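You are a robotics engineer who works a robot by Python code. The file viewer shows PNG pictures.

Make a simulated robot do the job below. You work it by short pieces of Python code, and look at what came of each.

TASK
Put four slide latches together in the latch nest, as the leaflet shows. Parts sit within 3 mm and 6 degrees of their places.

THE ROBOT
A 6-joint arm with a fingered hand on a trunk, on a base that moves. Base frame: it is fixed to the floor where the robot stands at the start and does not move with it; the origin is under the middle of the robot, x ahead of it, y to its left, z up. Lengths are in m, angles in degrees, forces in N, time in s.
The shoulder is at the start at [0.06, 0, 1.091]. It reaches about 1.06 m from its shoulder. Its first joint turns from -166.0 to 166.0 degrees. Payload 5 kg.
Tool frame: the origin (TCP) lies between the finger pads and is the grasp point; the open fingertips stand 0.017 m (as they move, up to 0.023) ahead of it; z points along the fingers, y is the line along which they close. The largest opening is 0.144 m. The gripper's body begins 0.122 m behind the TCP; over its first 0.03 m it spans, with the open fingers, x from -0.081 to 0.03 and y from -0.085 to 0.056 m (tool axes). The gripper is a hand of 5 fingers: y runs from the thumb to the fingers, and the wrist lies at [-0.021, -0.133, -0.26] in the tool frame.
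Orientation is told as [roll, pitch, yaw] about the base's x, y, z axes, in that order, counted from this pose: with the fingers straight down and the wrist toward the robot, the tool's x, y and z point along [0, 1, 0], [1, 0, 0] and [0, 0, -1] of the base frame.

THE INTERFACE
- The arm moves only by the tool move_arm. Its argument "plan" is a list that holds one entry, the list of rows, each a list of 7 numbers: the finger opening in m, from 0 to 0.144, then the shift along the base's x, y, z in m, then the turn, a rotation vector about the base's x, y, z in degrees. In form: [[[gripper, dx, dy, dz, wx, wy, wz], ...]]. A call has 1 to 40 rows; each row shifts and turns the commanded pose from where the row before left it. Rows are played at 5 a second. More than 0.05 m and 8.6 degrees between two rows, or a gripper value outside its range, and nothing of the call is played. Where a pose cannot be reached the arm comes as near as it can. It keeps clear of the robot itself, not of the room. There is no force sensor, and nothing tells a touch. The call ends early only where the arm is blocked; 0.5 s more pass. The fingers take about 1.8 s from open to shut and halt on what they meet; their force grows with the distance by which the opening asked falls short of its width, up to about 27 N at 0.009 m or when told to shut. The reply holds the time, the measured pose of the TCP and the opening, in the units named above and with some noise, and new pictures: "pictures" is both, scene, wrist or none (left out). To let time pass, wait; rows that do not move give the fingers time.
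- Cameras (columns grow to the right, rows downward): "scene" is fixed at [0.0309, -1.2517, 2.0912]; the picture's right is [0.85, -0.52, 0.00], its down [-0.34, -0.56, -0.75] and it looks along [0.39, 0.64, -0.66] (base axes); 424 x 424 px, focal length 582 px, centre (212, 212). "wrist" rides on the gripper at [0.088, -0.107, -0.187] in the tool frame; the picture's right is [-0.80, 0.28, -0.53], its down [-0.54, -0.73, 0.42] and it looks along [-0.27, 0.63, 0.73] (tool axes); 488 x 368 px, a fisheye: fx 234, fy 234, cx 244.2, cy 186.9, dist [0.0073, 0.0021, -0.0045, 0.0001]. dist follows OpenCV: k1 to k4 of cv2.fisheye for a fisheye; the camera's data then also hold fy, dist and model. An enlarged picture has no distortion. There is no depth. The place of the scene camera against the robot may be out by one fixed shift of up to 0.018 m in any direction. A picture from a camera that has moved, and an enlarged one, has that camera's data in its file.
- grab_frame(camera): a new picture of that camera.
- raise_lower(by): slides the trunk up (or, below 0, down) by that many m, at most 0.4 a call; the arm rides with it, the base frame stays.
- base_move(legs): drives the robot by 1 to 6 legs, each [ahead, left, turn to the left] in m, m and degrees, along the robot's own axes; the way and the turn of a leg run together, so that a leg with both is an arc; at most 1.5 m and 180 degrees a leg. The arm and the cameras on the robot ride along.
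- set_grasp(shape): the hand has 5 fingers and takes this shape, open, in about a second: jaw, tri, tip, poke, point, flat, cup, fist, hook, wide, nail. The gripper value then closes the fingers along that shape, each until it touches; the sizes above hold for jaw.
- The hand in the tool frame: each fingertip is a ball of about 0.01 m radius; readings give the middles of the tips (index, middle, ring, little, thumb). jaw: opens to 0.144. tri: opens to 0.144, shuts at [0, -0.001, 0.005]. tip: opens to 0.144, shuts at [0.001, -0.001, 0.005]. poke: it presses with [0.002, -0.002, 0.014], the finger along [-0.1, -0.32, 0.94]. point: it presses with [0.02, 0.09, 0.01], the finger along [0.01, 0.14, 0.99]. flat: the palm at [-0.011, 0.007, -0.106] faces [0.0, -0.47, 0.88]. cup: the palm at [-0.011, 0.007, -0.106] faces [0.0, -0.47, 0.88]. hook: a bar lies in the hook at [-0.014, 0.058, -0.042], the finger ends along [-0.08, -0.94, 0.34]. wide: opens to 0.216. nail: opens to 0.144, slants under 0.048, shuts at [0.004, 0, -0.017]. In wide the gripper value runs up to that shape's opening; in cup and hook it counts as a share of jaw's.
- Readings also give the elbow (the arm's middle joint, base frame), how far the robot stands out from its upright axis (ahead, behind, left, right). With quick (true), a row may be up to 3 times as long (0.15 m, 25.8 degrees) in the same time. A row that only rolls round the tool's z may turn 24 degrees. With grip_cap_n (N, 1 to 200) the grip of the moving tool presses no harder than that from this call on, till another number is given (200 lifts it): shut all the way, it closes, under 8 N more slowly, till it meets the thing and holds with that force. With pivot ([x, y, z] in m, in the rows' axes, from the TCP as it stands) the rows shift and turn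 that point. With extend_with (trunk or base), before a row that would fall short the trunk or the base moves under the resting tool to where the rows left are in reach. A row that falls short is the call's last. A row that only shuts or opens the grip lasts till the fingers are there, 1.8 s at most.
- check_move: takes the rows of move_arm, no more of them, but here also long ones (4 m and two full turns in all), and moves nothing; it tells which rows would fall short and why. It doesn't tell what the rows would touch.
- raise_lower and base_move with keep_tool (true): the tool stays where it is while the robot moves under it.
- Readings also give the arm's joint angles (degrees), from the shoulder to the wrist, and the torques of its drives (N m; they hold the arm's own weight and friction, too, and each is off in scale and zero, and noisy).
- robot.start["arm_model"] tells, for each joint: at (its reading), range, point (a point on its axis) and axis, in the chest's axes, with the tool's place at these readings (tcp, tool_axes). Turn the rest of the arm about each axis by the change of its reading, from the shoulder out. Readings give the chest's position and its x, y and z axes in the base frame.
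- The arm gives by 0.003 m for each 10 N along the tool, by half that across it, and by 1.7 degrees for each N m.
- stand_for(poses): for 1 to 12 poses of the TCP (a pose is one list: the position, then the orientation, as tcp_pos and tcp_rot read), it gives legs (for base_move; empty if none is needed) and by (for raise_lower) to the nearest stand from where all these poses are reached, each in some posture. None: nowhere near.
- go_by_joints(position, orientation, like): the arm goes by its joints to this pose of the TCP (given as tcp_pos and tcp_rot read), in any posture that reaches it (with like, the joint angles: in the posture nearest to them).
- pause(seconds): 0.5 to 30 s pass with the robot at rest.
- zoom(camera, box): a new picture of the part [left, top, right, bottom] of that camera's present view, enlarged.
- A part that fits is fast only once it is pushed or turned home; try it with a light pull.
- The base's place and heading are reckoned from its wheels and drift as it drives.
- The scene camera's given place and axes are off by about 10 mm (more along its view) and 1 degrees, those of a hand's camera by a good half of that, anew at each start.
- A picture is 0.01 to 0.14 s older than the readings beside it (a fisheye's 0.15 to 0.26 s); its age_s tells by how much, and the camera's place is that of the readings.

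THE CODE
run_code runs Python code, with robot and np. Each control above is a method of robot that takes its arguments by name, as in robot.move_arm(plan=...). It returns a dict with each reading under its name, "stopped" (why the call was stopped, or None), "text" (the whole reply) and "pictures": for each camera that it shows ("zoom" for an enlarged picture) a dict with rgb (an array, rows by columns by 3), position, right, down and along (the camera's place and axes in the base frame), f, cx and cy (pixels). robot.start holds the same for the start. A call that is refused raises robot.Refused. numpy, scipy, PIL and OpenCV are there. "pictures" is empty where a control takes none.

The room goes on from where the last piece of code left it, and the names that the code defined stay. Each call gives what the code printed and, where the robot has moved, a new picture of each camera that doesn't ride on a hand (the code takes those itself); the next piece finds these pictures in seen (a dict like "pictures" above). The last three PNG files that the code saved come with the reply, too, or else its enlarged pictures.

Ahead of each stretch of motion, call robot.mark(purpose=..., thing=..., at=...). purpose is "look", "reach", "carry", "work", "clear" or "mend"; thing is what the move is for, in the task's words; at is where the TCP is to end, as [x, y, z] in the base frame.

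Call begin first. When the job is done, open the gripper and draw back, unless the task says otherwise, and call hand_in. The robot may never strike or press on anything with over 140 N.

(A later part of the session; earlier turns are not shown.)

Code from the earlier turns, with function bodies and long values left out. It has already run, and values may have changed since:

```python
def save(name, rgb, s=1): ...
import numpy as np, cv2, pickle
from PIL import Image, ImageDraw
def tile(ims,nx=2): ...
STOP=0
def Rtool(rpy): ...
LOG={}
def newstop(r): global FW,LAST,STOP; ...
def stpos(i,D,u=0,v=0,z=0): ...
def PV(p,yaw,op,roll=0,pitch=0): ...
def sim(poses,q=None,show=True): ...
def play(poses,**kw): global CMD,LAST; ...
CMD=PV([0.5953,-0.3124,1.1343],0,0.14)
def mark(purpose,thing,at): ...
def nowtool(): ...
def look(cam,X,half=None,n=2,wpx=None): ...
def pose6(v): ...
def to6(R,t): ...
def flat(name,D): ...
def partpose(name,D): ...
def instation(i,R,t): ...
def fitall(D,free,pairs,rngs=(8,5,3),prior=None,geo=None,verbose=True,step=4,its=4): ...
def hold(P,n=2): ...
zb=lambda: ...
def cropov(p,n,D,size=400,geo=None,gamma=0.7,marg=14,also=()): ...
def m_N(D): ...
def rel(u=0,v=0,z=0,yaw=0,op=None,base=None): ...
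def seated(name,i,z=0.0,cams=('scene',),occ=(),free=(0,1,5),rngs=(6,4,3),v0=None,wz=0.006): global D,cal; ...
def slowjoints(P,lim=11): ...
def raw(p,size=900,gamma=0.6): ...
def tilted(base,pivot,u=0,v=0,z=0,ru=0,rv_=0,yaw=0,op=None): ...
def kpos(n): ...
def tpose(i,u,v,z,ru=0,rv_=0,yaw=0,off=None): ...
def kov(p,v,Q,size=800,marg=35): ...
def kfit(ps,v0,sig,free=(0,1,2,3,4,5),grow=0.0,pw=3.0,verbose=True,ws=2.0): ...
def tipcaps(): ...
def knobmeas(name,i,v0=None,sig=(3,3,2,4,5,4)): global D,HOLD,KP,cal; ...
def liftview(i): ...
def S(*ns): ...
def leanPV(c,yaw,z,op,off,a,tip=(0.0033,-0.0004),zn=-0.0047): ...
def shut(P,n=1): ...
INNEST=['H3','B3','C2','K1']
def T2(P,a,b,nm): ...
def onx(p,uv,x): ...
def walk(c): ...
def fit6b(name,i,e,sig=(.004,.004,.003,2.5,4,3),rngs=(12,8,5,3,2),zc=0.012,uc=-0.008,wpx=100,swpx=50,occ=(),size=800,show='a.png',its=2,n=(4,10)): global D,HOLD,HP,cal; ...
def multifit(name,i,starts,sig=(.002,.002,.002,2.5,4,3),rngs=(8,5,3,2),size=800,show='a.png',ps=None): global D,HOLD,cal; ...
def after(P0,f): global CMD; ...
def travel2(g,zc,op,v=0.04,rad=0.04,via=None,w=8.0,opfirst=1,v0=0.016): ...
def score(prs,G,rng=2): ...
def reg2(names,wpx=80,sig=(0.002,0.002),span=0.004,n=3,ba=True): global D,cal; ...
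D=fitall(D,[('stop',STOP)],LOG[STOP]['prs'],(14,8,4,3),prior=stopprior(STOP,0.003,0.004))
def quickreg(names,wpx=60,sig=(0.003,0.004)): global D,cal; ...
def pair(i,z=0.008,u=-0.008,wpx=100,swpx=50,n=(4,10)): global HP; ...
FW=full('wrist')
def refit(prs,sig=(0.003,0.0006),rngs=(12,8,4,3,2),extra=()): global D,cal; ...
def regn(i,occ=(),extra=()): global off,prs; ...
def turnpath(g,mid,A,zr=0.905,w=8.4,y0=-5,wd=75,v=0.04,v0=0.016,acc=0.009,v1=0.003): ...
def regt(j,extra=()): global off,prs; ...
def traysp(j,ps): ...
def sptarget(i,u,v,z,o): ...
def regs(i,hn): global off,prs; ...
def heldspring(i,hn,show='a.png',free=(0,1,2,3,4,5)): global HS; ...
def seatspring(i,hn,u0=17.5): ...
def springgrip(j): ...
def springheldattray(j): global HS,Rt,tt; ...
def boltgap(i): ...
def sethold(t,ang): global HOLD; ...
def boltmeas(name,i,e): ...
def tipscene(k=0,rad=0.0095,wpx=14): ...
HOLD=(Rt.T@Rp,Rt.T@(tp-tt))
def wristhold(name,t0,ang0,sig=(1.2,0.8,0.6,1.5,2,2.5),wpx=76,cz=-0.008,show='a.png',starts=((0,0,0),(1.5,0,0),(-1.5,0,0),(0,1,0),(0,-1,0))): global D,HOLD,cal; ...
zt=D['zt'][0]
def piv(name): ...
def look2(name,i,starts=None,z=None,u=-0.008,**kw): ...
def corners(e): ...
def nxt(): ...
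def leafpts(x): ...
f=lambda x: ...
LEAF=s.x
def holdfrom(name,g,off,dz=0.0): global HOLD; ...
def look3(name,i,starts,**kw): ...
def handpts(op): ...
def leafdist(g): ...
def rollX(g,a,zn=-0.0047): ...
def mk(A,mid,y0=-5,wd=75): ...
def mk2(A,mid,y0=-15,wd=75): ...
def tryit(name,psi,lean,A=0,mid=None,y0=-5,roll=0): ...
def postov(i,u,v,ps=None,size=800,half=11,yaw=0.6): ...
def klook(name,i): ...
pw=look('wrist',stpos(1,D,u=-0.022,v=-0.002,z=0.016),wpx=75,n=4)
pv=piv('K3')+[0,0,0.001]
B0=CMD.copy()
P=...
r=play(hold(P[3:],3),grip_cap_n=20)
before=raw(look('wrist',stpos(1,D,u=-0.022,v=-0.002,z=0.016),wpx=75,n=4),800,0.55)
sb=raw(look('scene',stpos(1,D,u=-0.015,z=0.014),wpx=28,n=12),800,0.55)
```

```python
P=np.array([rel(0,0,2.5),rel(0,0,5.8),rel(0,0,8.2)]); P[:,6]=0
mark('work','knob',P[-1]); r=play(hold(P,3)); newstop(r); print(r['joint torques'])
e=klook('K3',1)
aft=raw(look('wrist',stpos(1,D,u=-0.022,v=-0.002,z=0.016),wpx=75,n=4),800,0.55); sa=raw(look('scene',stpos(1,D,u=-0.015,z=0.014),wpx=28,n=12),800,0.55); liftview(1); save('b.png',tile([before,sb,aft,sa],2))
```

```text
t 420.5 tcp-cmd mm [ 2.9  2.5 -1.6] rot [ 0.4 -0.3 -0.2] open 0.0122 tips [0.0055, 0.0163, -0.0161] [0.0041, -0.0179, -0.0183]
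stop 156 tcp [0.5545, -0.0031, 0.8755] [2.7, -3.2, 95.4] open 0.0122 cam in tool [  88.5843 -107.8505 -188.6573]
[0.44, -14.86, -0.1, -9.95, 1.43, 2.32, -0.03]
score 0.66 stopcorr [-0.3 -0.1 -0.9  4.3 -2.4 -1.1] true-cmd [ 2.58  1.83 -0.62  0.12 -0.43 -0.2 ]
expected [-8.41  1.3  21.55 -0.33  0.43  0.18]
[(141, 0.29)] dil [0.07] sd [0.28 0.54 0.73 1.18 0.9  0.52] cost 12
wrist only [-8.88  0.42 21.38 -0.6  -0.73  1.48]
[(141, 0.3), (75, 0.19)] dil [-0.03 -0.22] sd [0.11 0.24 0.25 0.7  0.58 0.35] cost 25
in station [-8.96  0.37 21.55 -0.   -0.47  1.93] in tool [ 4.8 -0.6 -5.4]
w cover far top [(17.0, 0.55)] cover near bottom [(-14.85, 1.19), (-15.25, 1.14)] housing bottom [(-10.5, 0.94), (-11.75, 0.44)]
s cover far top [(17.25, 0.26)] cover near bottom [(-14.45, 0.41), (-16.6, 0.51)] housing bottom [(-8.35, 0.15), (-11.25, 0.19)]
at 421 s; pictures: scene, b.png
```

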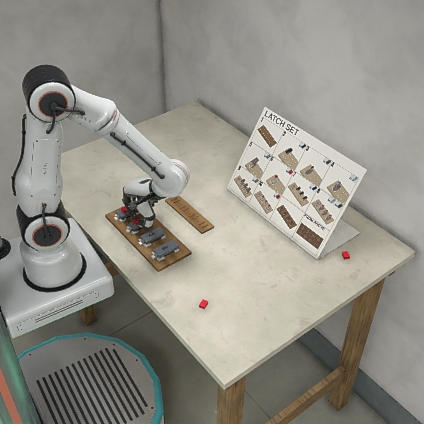

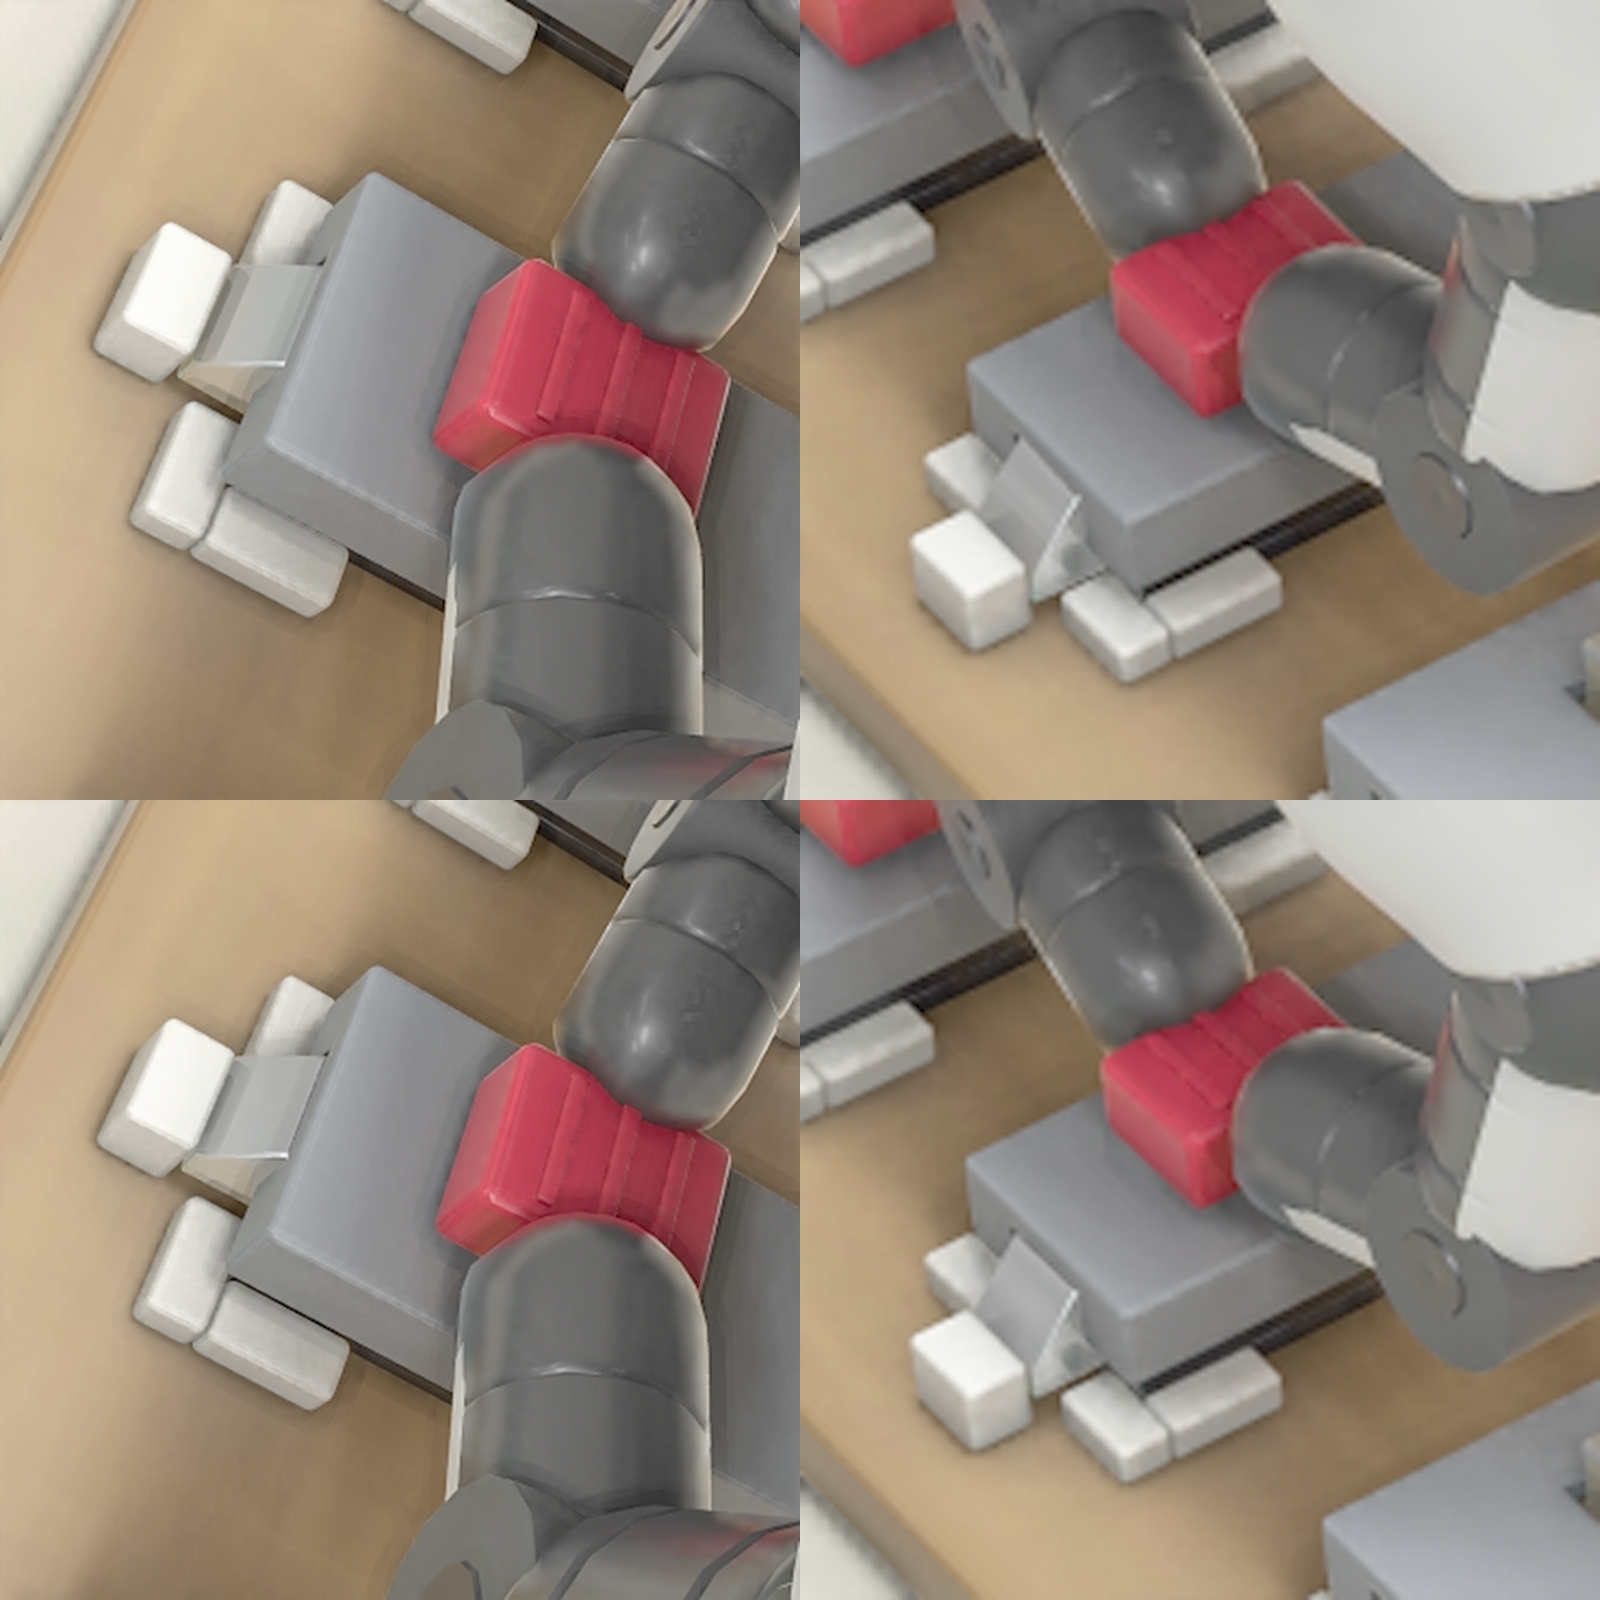

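```python
def shift(a,b,box):
    x0,y0,x1,y1=box; g=lambda im:cv2.GaussianBlur(im.astype(np.float32).mean(2),(0,0),1.2); e=lambda im:np.hypot(cv2.Sobel(g(im),cv2.CV_32F,1,0),cv2.Sobel(g(im),cv2.CV_32F,0,1))**0.5
    T=e(a)[y0:y1,x0:x1]; R=cv2.matchTemplate(e(b)[y0-30:y1+30,x0-30:x1+30],T,cv2.TM_CCOEFF_NORMED); j,i=np.unravel_index(R.argmax(),R.shape)
    f=lambda l,c,r:0.5*(l-r)/(l-2*c+r); return np.round([i-30+f(*R[j,i-1:i+2]),j-30+f(*R[j-1:j+2,i]),R.max()],2)
for nm,b in dict(knobFN=(425,385,520,455),knobFF=(500,250,550,300),knobRF=(705,355,740,410),ribs=(535,310,620,425),nose=(175,345,280,385),noseF=(235,250,325,290),coverFN=(235,415,300,470),coverFF=(345,160,410,215),stop=(90,215,190,330),block=(130,480,320,620)).items(): print(nm,shift(before,aft,b))
save('b.png',tile([before,aft],2))
```

```text
knobFN [  0.76 -14.67   0.83]
knobFF [ -1.81 -15.07   0.82]
knobRF [  0.93 -21.3    0.91]
ribs [ -0.22 -16.66   0.81]
nose [ 3.71 -7.75  0.86]
noseF [ 4.42 -9.    0.81]
coverFN [ 3.64 -7.05  0.91]
coverFF [ 2.98 -6.58  0.96]
stop [ 3.39 -3.51  0.97]
block [ 2.04 -6.62  0.79]
at 421 s; pictures: b.png
```

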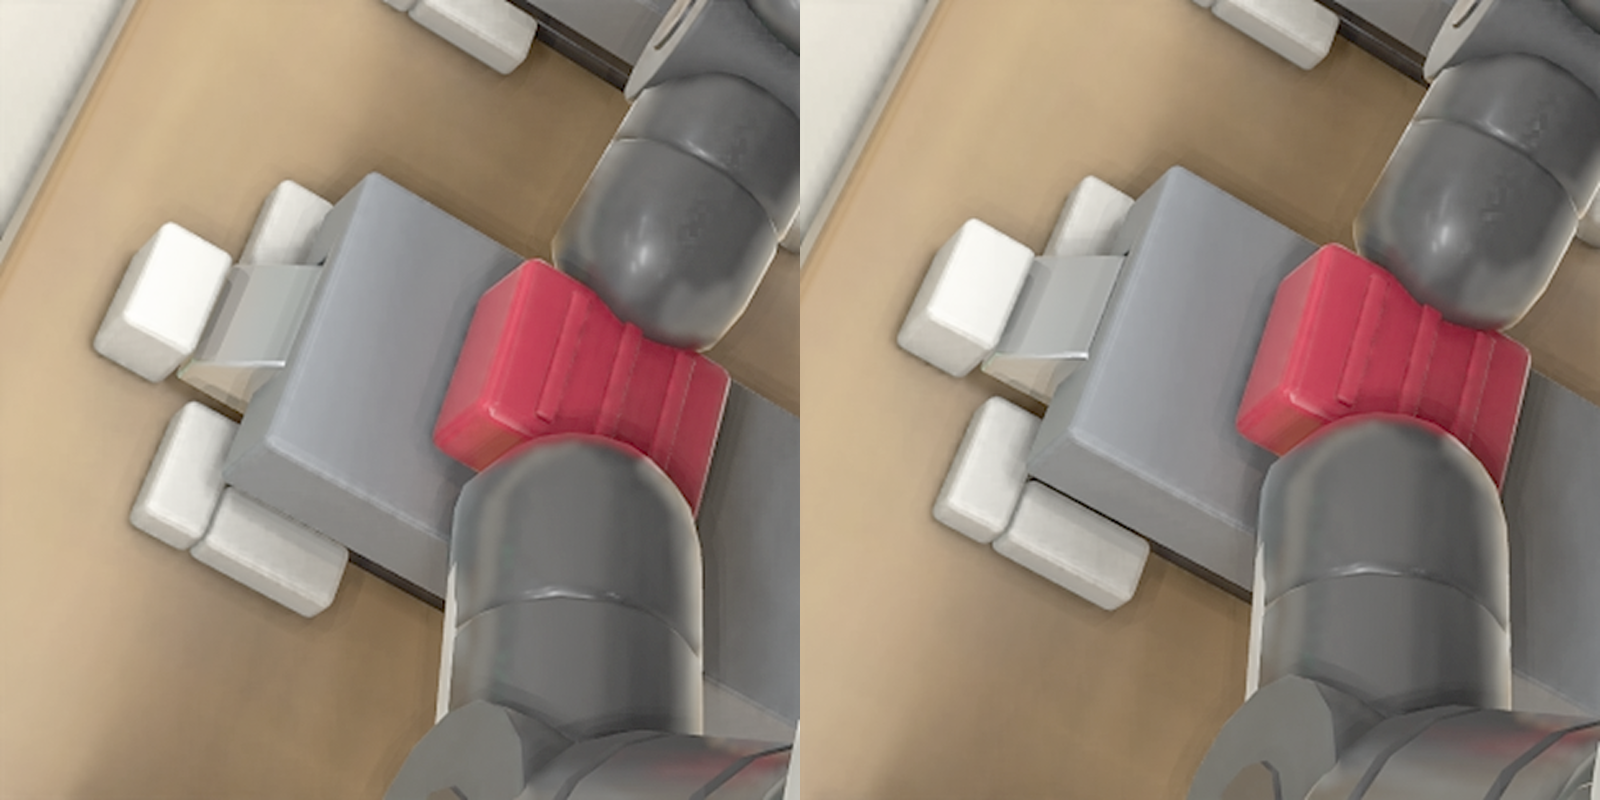

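```python
_hp0=handpts
def handpts(op):
    ty=0.0111+op/2; L=[(0.002+sx,-ty-0.033,-0.025-s*0.055,0.0115) for s in np.linspace(0,1,12) for sx in (-0.006,0.006)]+[(0.006,-0.06,-0.10,0.024)]
    return np.r_[_hp0(op),L]
def leafdist(g):
    H=handpts(max(g[6],0.014)); X=g[:3]+H[:,:3]@Rtool(g[3:6]).T; c=leafpts(LEAF); e1=(c[1]-c[0])/LEAF[4]; e2=(c[2]-c[0])/LEAF[5]; n=np.cross(e1,e2); n*=np.sign(n[0])
    a=np.clip((X-c[0])@e1,0,LEAF[4]); b=np.clip((X-c[0])@e2,0,LEAF[5]); k=np.clip((X-c[0])@n,0,0.005); d=np.linalg.norm(X-c[0]-a[:,None]*e1-b[:,None]*e2-k[:,None]*n,axis=1)-H[:,3]
    return d.min()*1000
for lean,dy in ((10,0),(10,4),(12,4),(12,0)):
    print(lean,dy,[round(leafdist(leanPV(kpos('K4'),-21.3+dy,zt+z,0.026,np.zeros(7),lean)),1) for z in (0.03,0.012,-0.005)])
offK=np.array([0.0005,0.0,-0.0005,0,0,0,0])
gh=leanPV(kpos('K4')+[0,-0.005,0],-21.3+3,zt+0.012,0.026,offK,11)
P0=np.array([rel(0.1,0,-1.3,op=0),rel(0.2,0,-2.3,op=0),rel(0.2,0,-2.3,op=0.026)])
def mk(A,mid,y0=-10):
    P=turnpath(gh,PV(mid,0,0),A,zr=zb()+0.045,y0=y0,v0=0.006); return P
for A,mid in ((6,[0.76,-0.34,0.915]),(6,[0.76,-0.40,0.915]),(0,[0.75,-0.38,0.915])):
    P=after(P0,lambda:mk(A,mid)); Q,err=sim(P); print(A,mid,'leaf',np.round([leafdist(p) for p in P[-14:]]))
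```

```text
10 0 [np.float64(1.5), np.float64(2.5), np.float64(4.7)]
10 4 [np.float64(5.0), np.float64(5.4), np.float64(7.8)]
12 4 [np.float64(5.7), np.float64(6.0), np.float64(8.6)]
12 0 [np.float64(2.1), np.float64(3.0), np.float64(5.6)]
rows 27 ikerr 0.0 max step [ 5.  4.  6.  3.  4. 12.] end q [ 31.  59.  54.  19.  41. -39.] min [   9.    2.   54.   16.   41. -156.] max [ 40.  59. 139.  26.  78. -38.]
6 [0.76, -0.34, 0.915] leaf [147. 129. 109.  92.  67.  36.  20.  32.  31.  22.  11.   9.   9.  10.]
rows 29 ikerr 0.0 max step [ 5.  4.  6.  2.  5. 12.] end q [ 31.  59.  54.  19.  41. -39.] min [   9.    2.   54.   14.   41. -156.] max [ 45.  59. 139.  26.  82. -38.]
6 [0.76, -0.4, 0.915] leaf [147. 130. 121.  95.  71.  58.  56.  57.  41.  22.  10.   9.   9.  10.]
rows 28 ikerr 0.0 max step [ 5.  4.  6.  4.  6. 13.] end q [ 31.  59.  54.  19.  41. -39.] min [   9.    2.   54.   16.   41. -156.] max [ 45.  59. 139.  27.  81. -38.]
0 [0.75, -0.38, 0.915] leaf [159. 141. 125. 106.  76.  53.  45.  49.  38.  23.  11.   9.   9.  10.]
at 421 s; pictures: none, as the robot has not moved
```

```python
gh=leanPV(kpos('K4')+[0,-0.005,0],-21.3+4,zt+0.012,0.026,offK,11)
mark('clear','knob',P0[-1]); r=play(P0)
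D['#K3']=np.r_[stpos(1,D,-0.0083,0.0003,0.0192),0,0,D['@N'][2]+1]; INNEST.append('K3')
P=slowjoints(mk(6,[0.76,-0.38,0.915]),12); Q,err=sim(P); print(min(leafdist(p) for p in P))
mark('reach','knob',gh); r=play(hold(P,3),grip_cap_n=10); newstop(r)
prs,off=reg2(['K4'],wpx=60)
pl=look('scene',np.array([0.98,-0.41,0.90]),wpx=60,n=4)
save('a.png',tile([cropov(prs[0][0],'K4',D,800,marg=120),raw(pl,800,0.7),raw(look('scene',stpos(1,D,v=-0.035),wpx=84,n=4),800),cv2.resize(FW['rgb'],(800,603))],2))
```

```text
t 422.4 tcp-cmd mm [ 1.6  2.2 -0.4] rot [ 0.4 -0.3 -0.2] open 0.0286 tips [0.0033, 0.024, -0.0165] [0.0032, -0.0268, -0.0178]
rows 26 ikerr 0.0 max step [ 5.  4.  6.  2.  5. 11.] end q [ 31.  60.  53.  19.  42. -41.] min [   9.    2.   53.   16.   42. -156.] max [ 43.  60. 139.  26.  80. -40.]
10.2693466514676
t 429.0 tcp-cmd mm [ 1.7  0.8 -1.4] rot [-0.1  0.   0. ] open 0.0276 tips [0.0033, 0.024, -0.0165] [0.0036, -0.0252, -0.017]
stop 157 tcp [1.0211, -0.4348, 0.8597] [10.9, 0.0, -17.3] open 0.0276 cam in tool [  87.1641 -106.8307 -187.7041]
scores [0.58, 0.56, 0.52, 0.29, 0.18, 0.16, 0.16, 0.14, 0.13]
stopcorr [-0.9 -2.2  0.4  8.2  4.9 -4. ] true-cmd [-0.57 -1.06 -1.75  0.23  0.34 -0.48]
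at 429 s; pictures: scene, a.png
```

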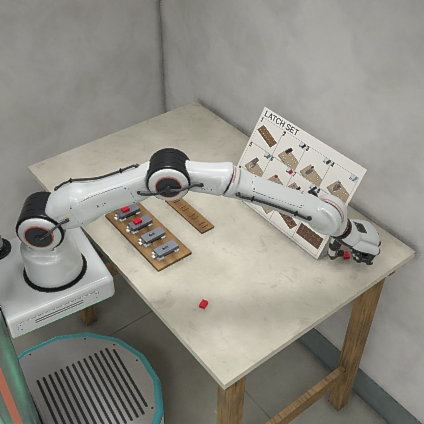

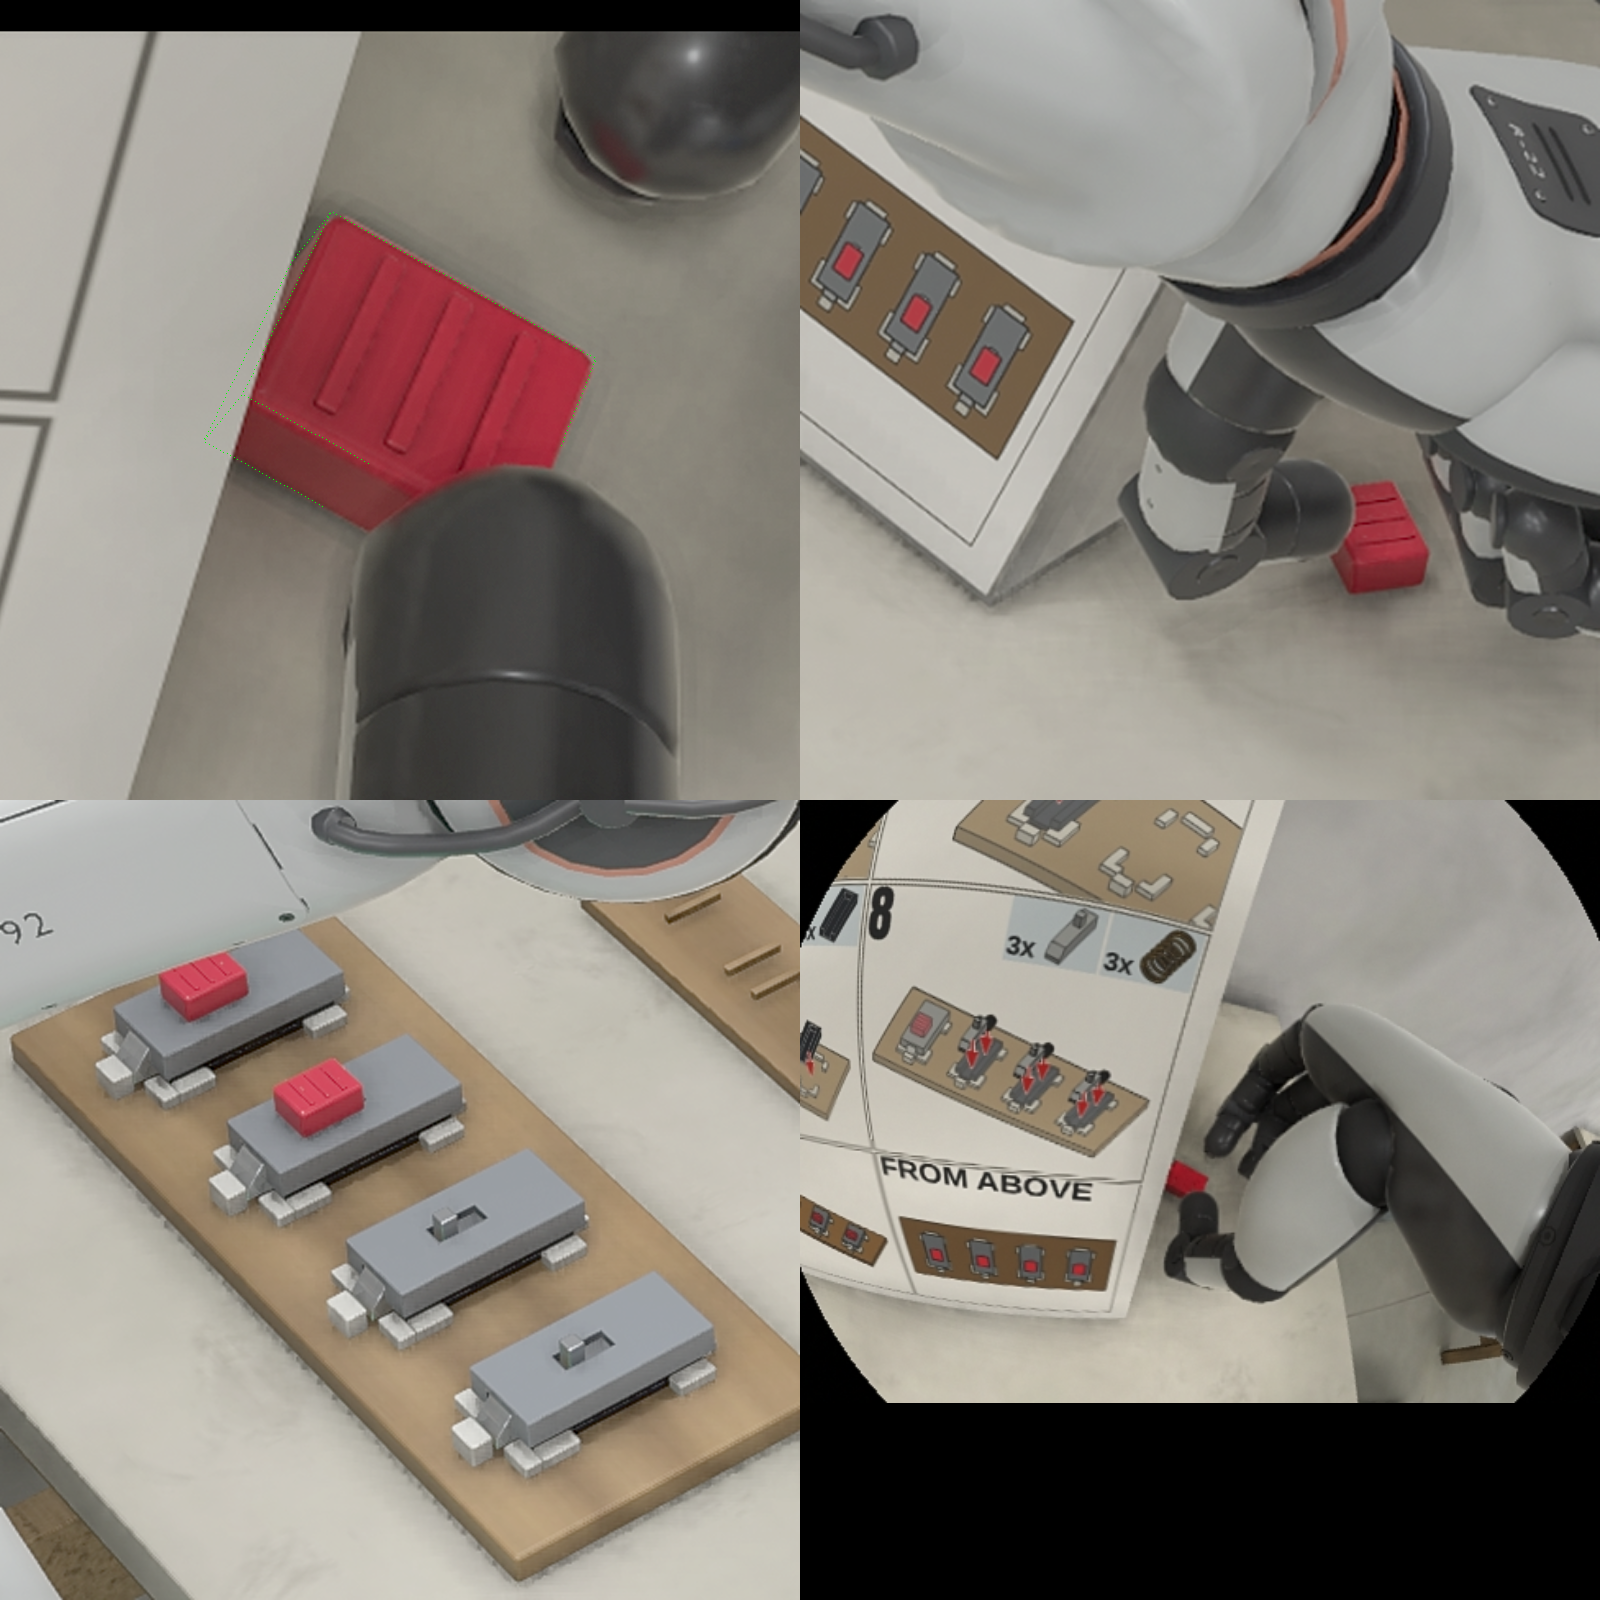

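```python
ims=[]
for i,(u,v) in ((2,(-6.6,0.2)),(3,(-7.4,0.2))):
    p=look('scene',stpos(i,D,u/1000,v/1000,0.021),wpx=14,n=12); postov(i,u,v,[p],size=700,half=10,yaw=0.3); ims.append(np.array(Image.open('a.png'))[:,:700])
save('a.png',tile(ims,2))
for nm,i in (('C2',0),('C3',1),('C1',2),('C4',3)):
    if i>0: seated(nm,i,occ=['K3'] if i==1 else [],v0=np.r_[stpos(i,D,0.0003,0.0003,0.0081),0,0,D['@N'][2]+0.4],wz=0.005)
```

```text
C3/s:151/152:0.20
C3 in station [0.63 0.86 8.1  0.   0.   0.53]
C1/s:191/192:0.21
C1 in station [0.78 0.97 8.1  0.   0.   0.58]
C4/s:197/200:0.20
C4 in station [0.21 0.13 8.1  0.   0.   0.47]
at 429 s; pictures: a.png
```

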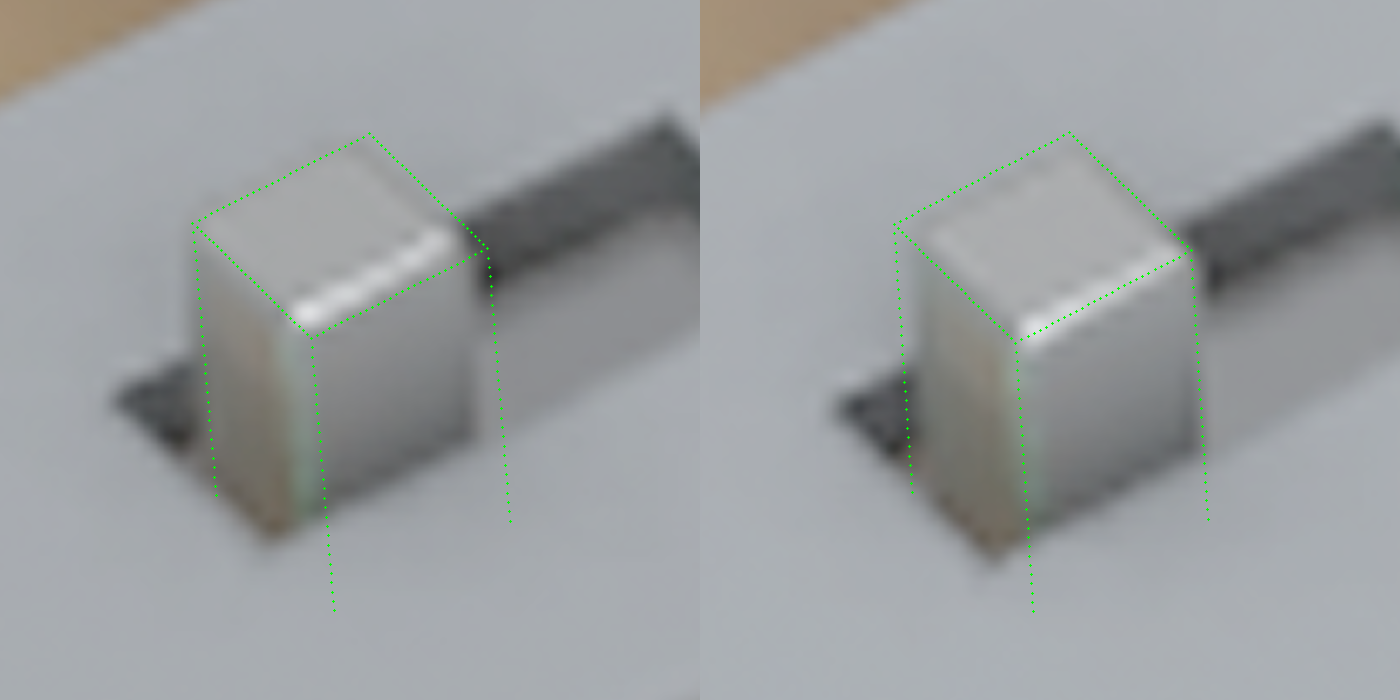

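```python
off=np.array([-0.0008,-0.0007,-0.0008,0,0,-0.2,0])
g=leanPV(kpos('K4')+[-0.0001,-0.0004,0],-21.3+3.5,zt-0.0050,0.026,off,11)
a=g.copy(); a[2]=CMD[2]-0.003; a[1]-=0.002; b=g.copy(); b[2]=CMD[2]-0.007
Pd=shut(np.r_[[a],np.linspace(b,g+[0,0,0.0015,0,0,0,0],3),[g]]); print([round(leafdist(p+off*[1,1,1,0,0,0,0]),1) for p in Pd])
mark('reach','knob',g); r=play(Pd,grip_cap_n=10)
holdfrom('K4',g,off,0.0012)
if 0.008<r['opening']<0.019:
    h=tpose(2,-5.8,-0.5,30.5,4.5,4.5,0.5,np.array([0.0032,0.0014,-0.0005,0,0,-0.3,0])); h[6]=0
    mark('carry','knob',h)
    r=play(hold(np.array([CMD+[0,-0.0006*k*k,dz,0,0,0,0] for k,dz in enumerate((0.002,0.007,0.014,0.020))]),2)); newstop(r)
    D['stop',STOP]=D['stop',STOP-1].copy()
    Rt,tt=nowtool(); v0=to6(Rt@HOLD[0],tt+Rt@HOLD[1]); p=look('wrist',v0[:3]+[0,0,0.004],wpx=64,n=4); p['caps']=tipcaps()
    v,Qs=kfit([p],v0,(1.5,1.0,1.5,3,4,4)); Rp,tp=pose6(v); HOLD=(Rt.T@Rp,Rt.T@(tp-tt)); print(np.round(HOLD[1]*1000,1),np.round(to6(Rtool([0,0,90])@HOLD[0],HOLD[1])[3:],1))
    save('a.png',kov(p,v,Qs[0],800,60))
```

```text
[np.float64(8.1), np.float64(6.9), np.float64(7.5), np.float64(8.1), np.float64(8.3), np.float64(12.1)]
t 430.8 tcp-cmd mm [ 3.2  1.2 -1.1] rot [ 0.  -0.1 -0.4] open 0.016 tips [0.0035, 0.0171, -0.0153] [0.0038, -0.0204, -0.0179]
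in tool [ 3.5 -0.4 -3.7]
t 432.1 tcp-cmd mm [ 0.8  0.6 -0. ] rot [ 0.1  0.  -0.4] open 0.0123 tips [0.0036, 0.0145, -0.0162] [0.0038, -0.0204, -0.0179]
stop 158 tcp [1.0214, -0.4351, 0.8644] [11.1, 0.0, -18.0] open 0.0123 cam in tool [  88.7064 -105.2353 -186.8169]
[(143, 0.23)] dil [0.06] sd [0.32 0.26 0.63 1.38 0.82 0.44] cost 27
[ 2.2 -1.4 -4.4] [-1.4 -9.8  1. ]
at 432 s; pictures: scene, a.png
```

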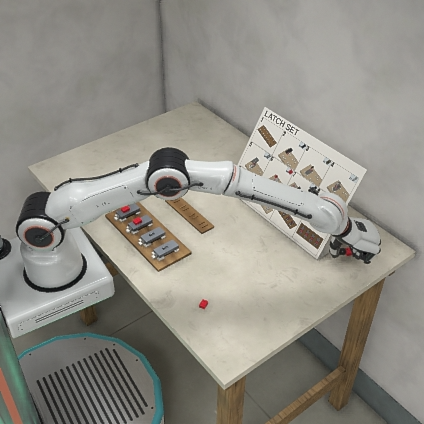

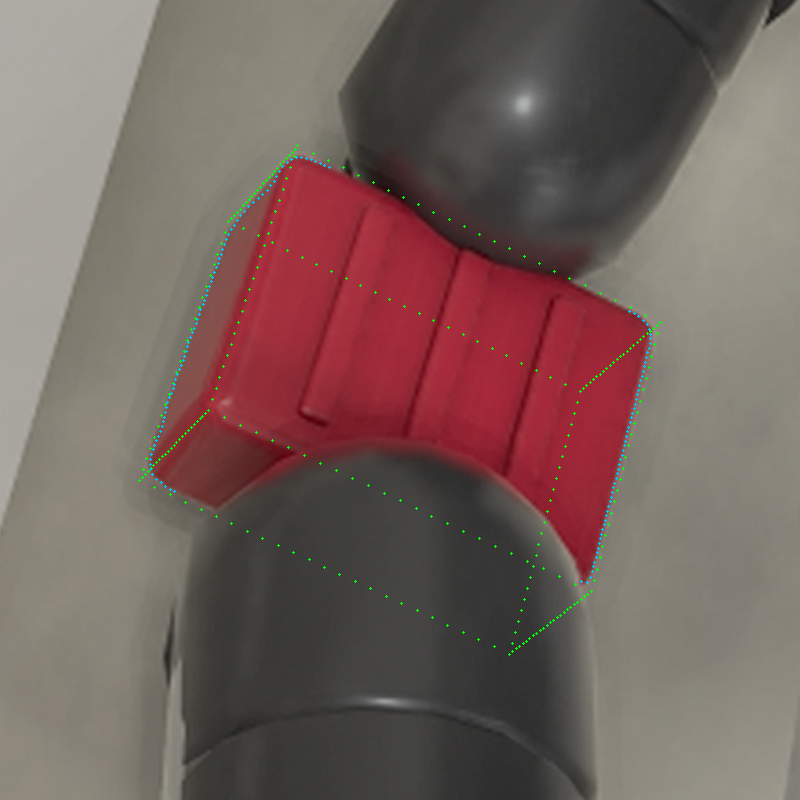

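```python
h=tpose(2,-5.8,-0.5,30.5,4.5,4.5,0.5,np.array([0.0033,0.0013,-0.0005,0,0,-0.3,0])); h[6]=0; print(np.round(h,4))
P=turnpath(h,PV([0.76,-0.385,0.90],0,0),6,zr=zb()+0.036,y0=-10,v=0.029,w=7.0,v0=0.006,acc=0.006)
# start level, so that the thumb leaves the leaflet's edge sideways
P[:,6]=0; P=slowjoints(P,12); Q,err=sim(P); print(np.round([leafdist(p) for p in P[:14]])); print(np.round(P[:6],4))
```

```text
[ 0.5579 -0.0746  0.8868 14.4243 -5.5833 95.405   0.    ]
rows 30 ikerr 0.0 max step [ 3.  2.  4.  3.  5. 10.] end q [  18.   17.  126.    8.   88. -156.] min [  18.   14.   53.    5.   41. -156.] max [ 44.  59. 126.  24.  92. -39.]
[ 13.  13.  17.  35.  44.  42.  39.  46.  62.  83. 102. 106. 116. 130.]
[[  1.0206  -0.4357   0.8703  11.       0.     -17.6      0.    ]
 [  1.0206  -0.4357   0.882   11.       0.0002 -17.5986   0.    ]
 [  1.0132  -0.4375   0.8954  11.0439   0.1689 -16.1511   0.    ]
 [  0.9905  -0.4424   0.8967  11.1797   0.6409 -11.6691   0.    ]
 [  0.9628  -0.4462   0.8969  11.3488   1.1008  -6.0902   0.    ]
 [  0.9344  -0.4476   0.8972  11.5259   1.4272  -0.2464   0.    ]]
at 432 s; pictures: none, as the robot has not moved
```

```python
mark('carry','knob',h); r=play(hold(P,3)); newstop(r); HK=(HOLD[0].copy(),HOLD[1].copy())
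e=klook('K4',2); postov(2,-6.85,0.6)
```

```text
t 439.4 tcp-cmd mm [ 1.3  0.7 -1. ] rot [ 0.5 -0.2 -0.1] open 0.0114 tips [0.0036, 0.0145, -0.0162] [0.0033, -0.0189, -0.0173]
stop 159 tcp [0.5592, -0.0739, 0.8858] [14.9, -5.8, 95.3] open 0.0114 cam in tool [  87.3182 -107.2851 -187.3299]
score 0.52 stopcorr [-0.8  1.   0.7  0.5 -1.8  1.8] true-cmd [ 2.1   1.9  -0.05  0.06 -0.33 -0.1 ]
expected [-6.92  0.19 30.94  4.83  4.55  0.72]
[(141, 0.26)] dil [-0.06] sd [0.12 0.58 0.75 1.57 0.82 0.47] cost 8
wrist only [-7.07  0.58 30.58  3.9   4.56  0.6 ]
[(141, 0.5), (81, 0.12)] dil [1.15 0.02] sd [0.06 0.17 0.13 0.79 0.59 0.35] cost 110
in station [-6.51  1.44 27.76  6.04  4.45  0.98] in tool [ 1.  -0.5 -1.3]
at 439 s; pictures: scene, b.png, a.png
```

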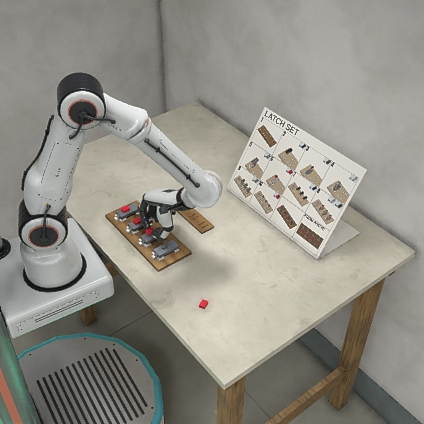

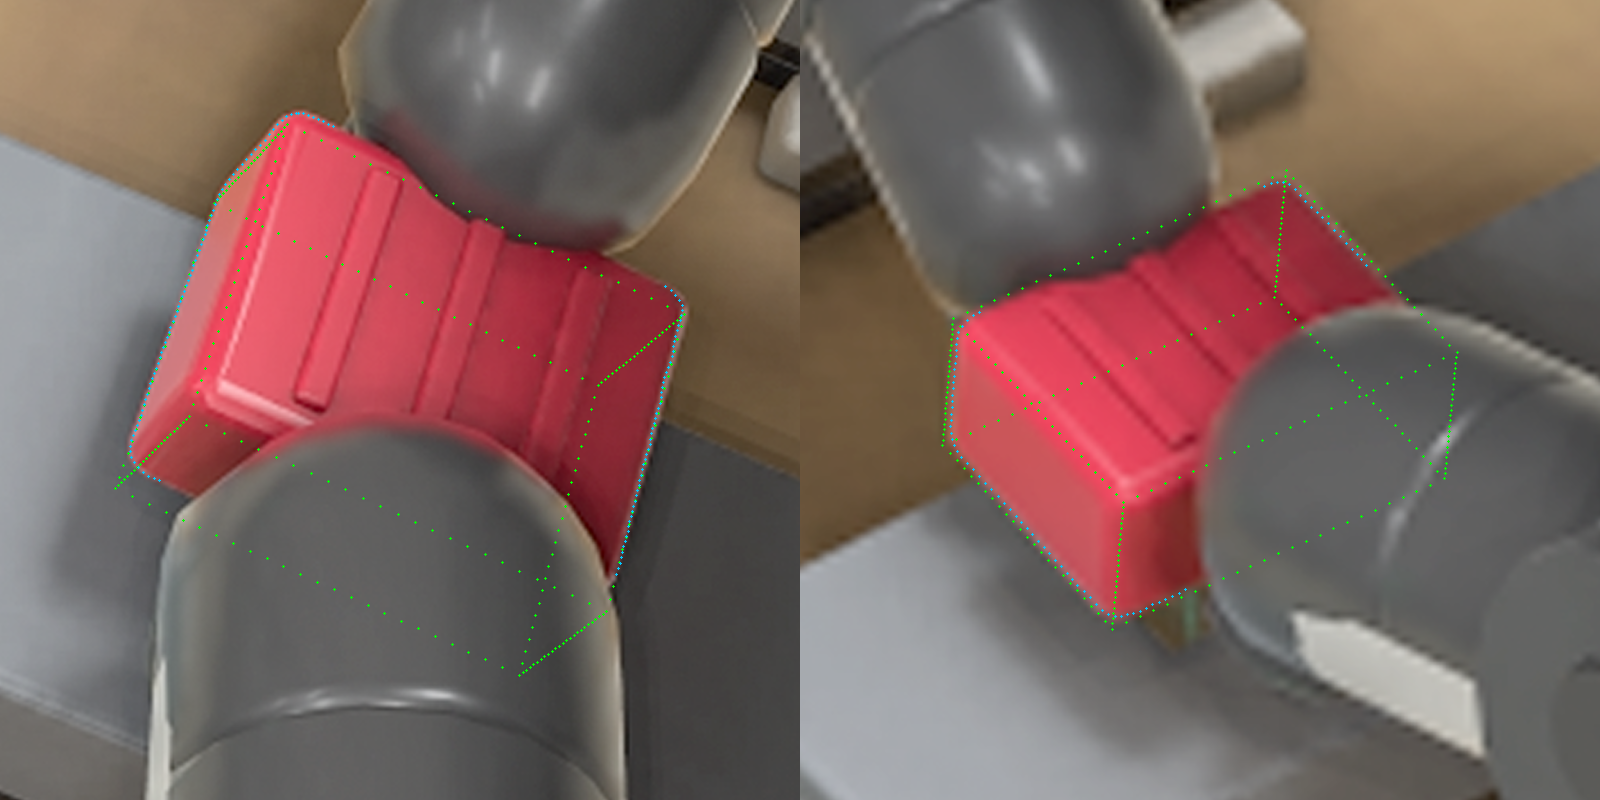

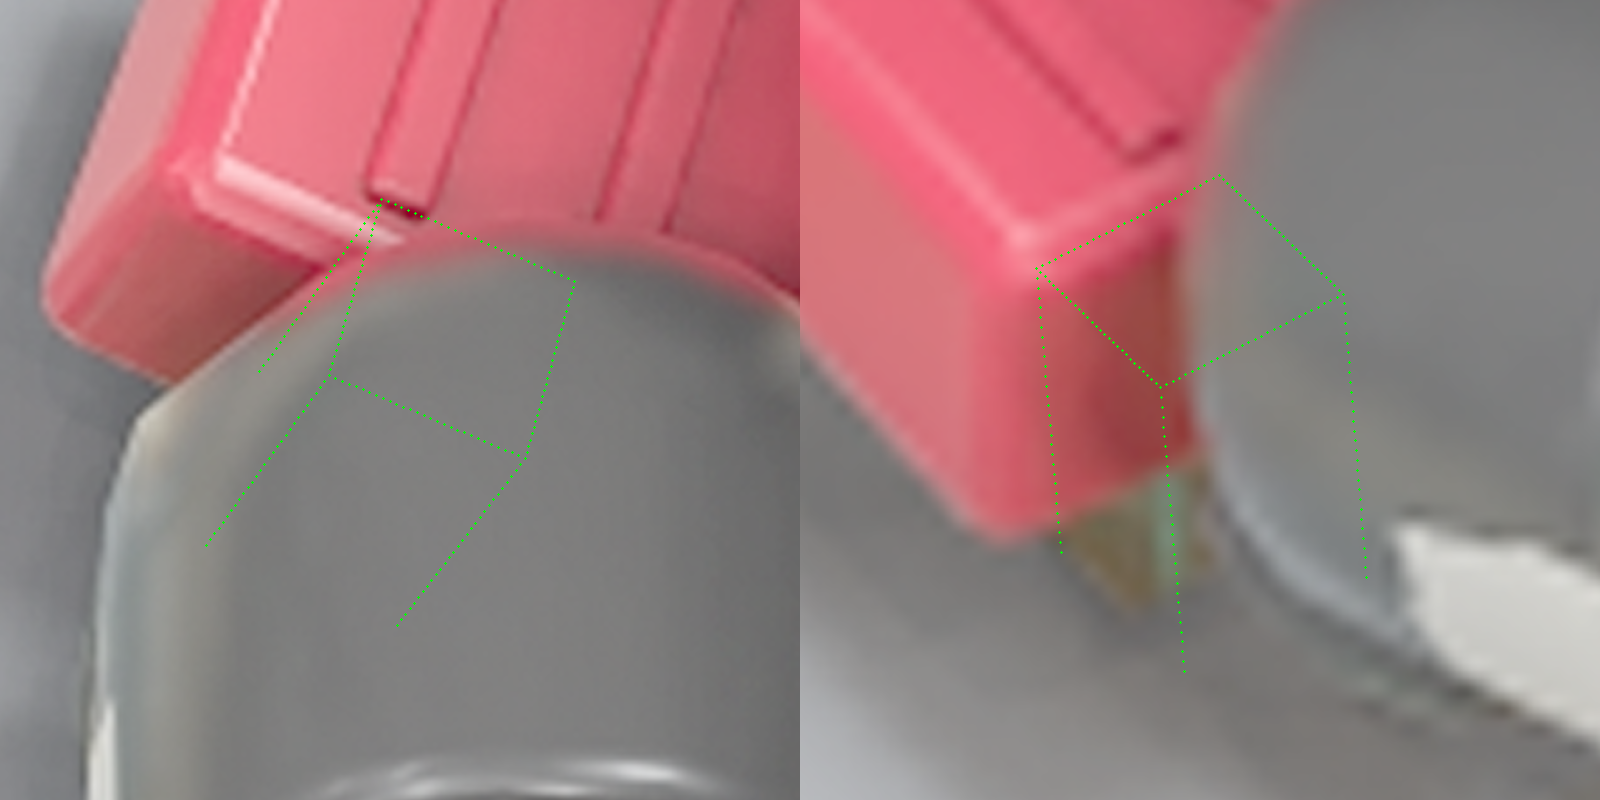

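```python
def covercheck(cn,i):
    pw=look('wrist',stpos(i,D,u=-0.008,v=-0.002,z=0.016),wpx=100,n=4); ps=look('scene',stpos(i,D,u=-0.005,z=0.014),wpx=36,n=12); out=[]
    for p in (pw,ps):
        p['occ']=[s for k in ('K4','K2') if '#'+k in D for s in flat(k,D)[1]]; G=dict(D); G['#'+cn]=D['#'+cn].copy()
        G=fitall(G,[('#'+cn,[0,1,5])],[(p,cn)],(8,5,3,2),step=3); print(p['cam'],np.round(instation(i,*partpose(cn,G)),2)); out.append(cropov(p,cn,D,800,marg=10))
    save('a.png',tile(out,2))
covercheck('C1',2)
Rt,tt=nowtool(); v0=to6(Rt@HK[0],tt+Rt@HK[1])
for z in (29,30,31):
    w=v0.copy(); w[2]=stpos(2,D,z=z/1000)[2]
    for p in KP:
        v,Q=kfit([p],w,(3,3,3,1.0,1.0,1.0),free=(0,1,3,4,5),verbose=False); print(z,p['cam'],np.round(instation(2,*pose6(v)),2))
```

```text
C1/w:191/194:0.33
wrist [0.85 0.75 8.1  0.   0.   0.48]
C1/s:172/216:0.29
scene [0.82 1.13 8.1  0.   0.   0.88]
29 wrist [-6.75  1.77 29.    4.71  4.66  0.79]
29 scene [-7.18  0.16 29.    5.28  4.39  0.66]
30 wrist [-6.96  1.07 30.    4.7   4.63  0.76]
30 scene [-7.73 -0.77 30.    5.29  4.4   0.67]
31 wrist [-7.16  0.37 31.    4.69  4.59  0.72]
31 scene [-8.27 -1.7  31.    5.29  4.4   0.68]
at 439 s; pictures: a.png
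```

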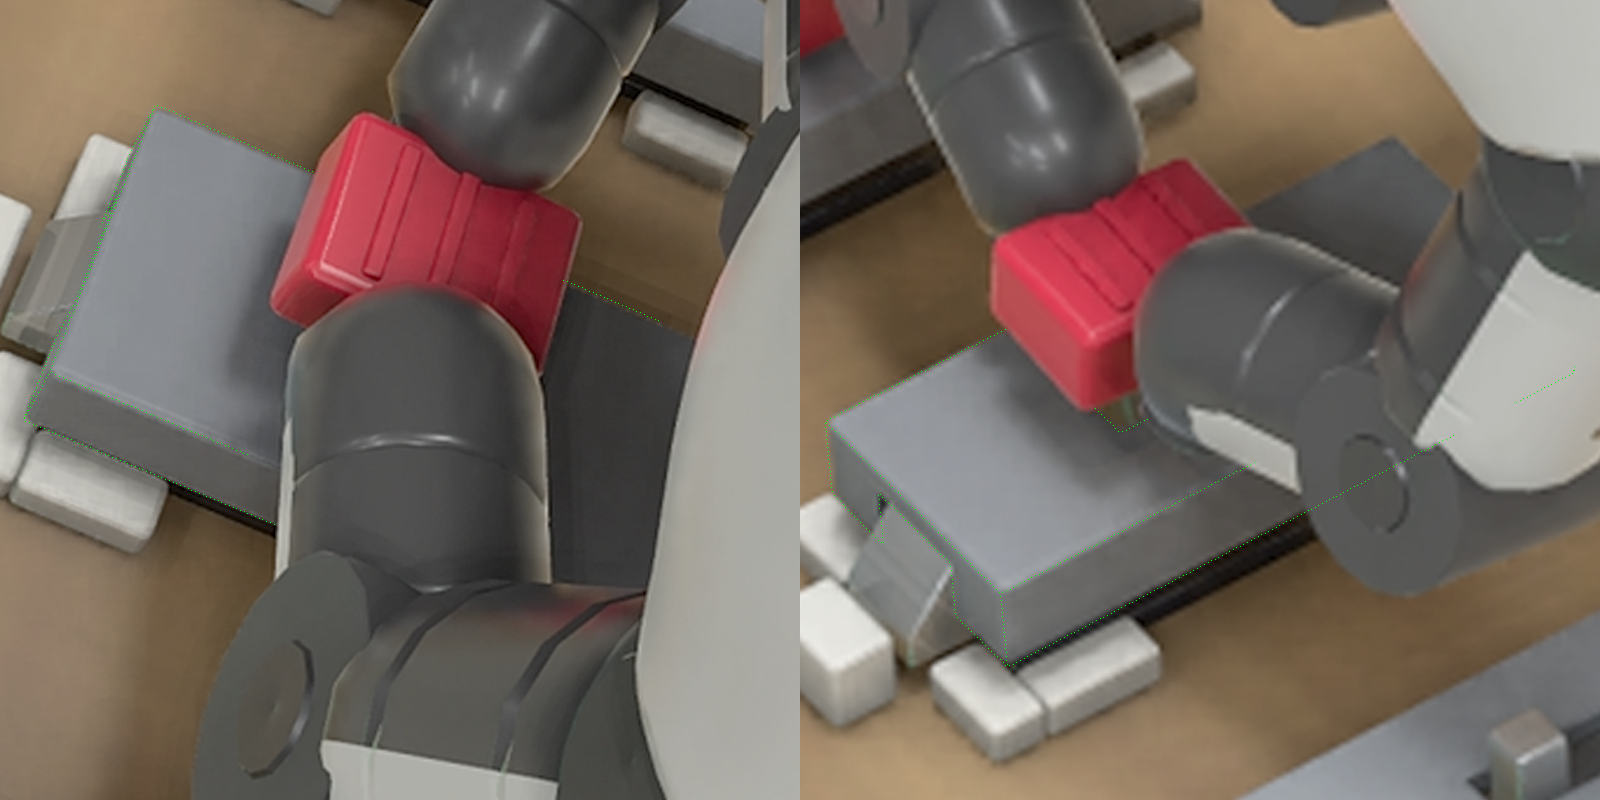

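```python
c=v0[:3]+[0,0,0.004]
KP=[look('wrist',c,wpx=64,n=4),look('scene',c,wpx=26,n=14)]
for p in KP: p['caps']=tipcaps()
ims=[]
for z in (29,):
    w=v0.copy(); w[2]=stpos(2,D,z=z/1000)[2]
    for p in KP:
        v,Q=kfit([p],w,(3,3,3,1.0,1.0,1.0),free=(0,1,3,4,5),verbose=True); print(z,p['cam'],np.round(instation(2,*pose6(v)),2)); ims.append(kov(p,v,Q[0],800,60))
save('a.png',tile(ims,2))
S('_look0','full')
r2=robot.grab_frame(camera='wrist'); print(r2['text']); print({k:v for k,v in r2['pictures']['wrist'].items() if k!='rgb'})
```

```text
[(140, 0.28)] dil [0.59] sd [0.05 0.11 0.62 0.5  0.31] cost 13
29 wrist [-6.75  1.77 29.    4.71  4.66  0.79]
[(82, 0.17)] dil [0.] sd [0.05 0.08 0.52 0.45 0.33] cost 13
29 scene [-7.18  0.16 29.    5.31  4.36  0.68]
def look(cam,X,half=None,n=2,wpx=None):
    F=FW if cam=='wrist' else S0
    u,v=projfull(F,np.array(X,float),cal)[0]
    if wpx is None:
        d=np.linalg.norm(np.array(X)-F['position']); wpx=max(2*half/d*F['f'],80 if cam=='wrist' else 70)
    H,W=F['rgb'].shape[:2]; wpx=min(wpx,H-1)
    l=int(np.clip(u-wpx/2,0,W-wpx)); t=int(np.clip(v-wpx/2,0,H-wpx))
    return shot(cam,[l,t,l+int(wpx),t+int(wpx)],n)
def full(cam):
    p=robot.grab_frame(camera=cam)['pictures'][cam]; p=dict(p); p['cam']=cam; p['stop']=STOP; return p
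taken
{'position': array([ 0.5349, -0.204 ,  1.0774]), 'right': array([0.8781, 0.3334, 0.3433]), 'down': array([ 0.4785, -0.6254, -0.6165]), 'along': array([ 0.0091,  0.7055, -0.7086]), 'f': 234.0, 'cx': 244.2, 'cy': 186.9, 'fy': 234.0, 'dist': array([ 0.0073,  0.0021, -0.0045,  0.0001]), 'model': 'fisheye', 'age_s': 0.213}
at 439 s; pictures: a.png
```

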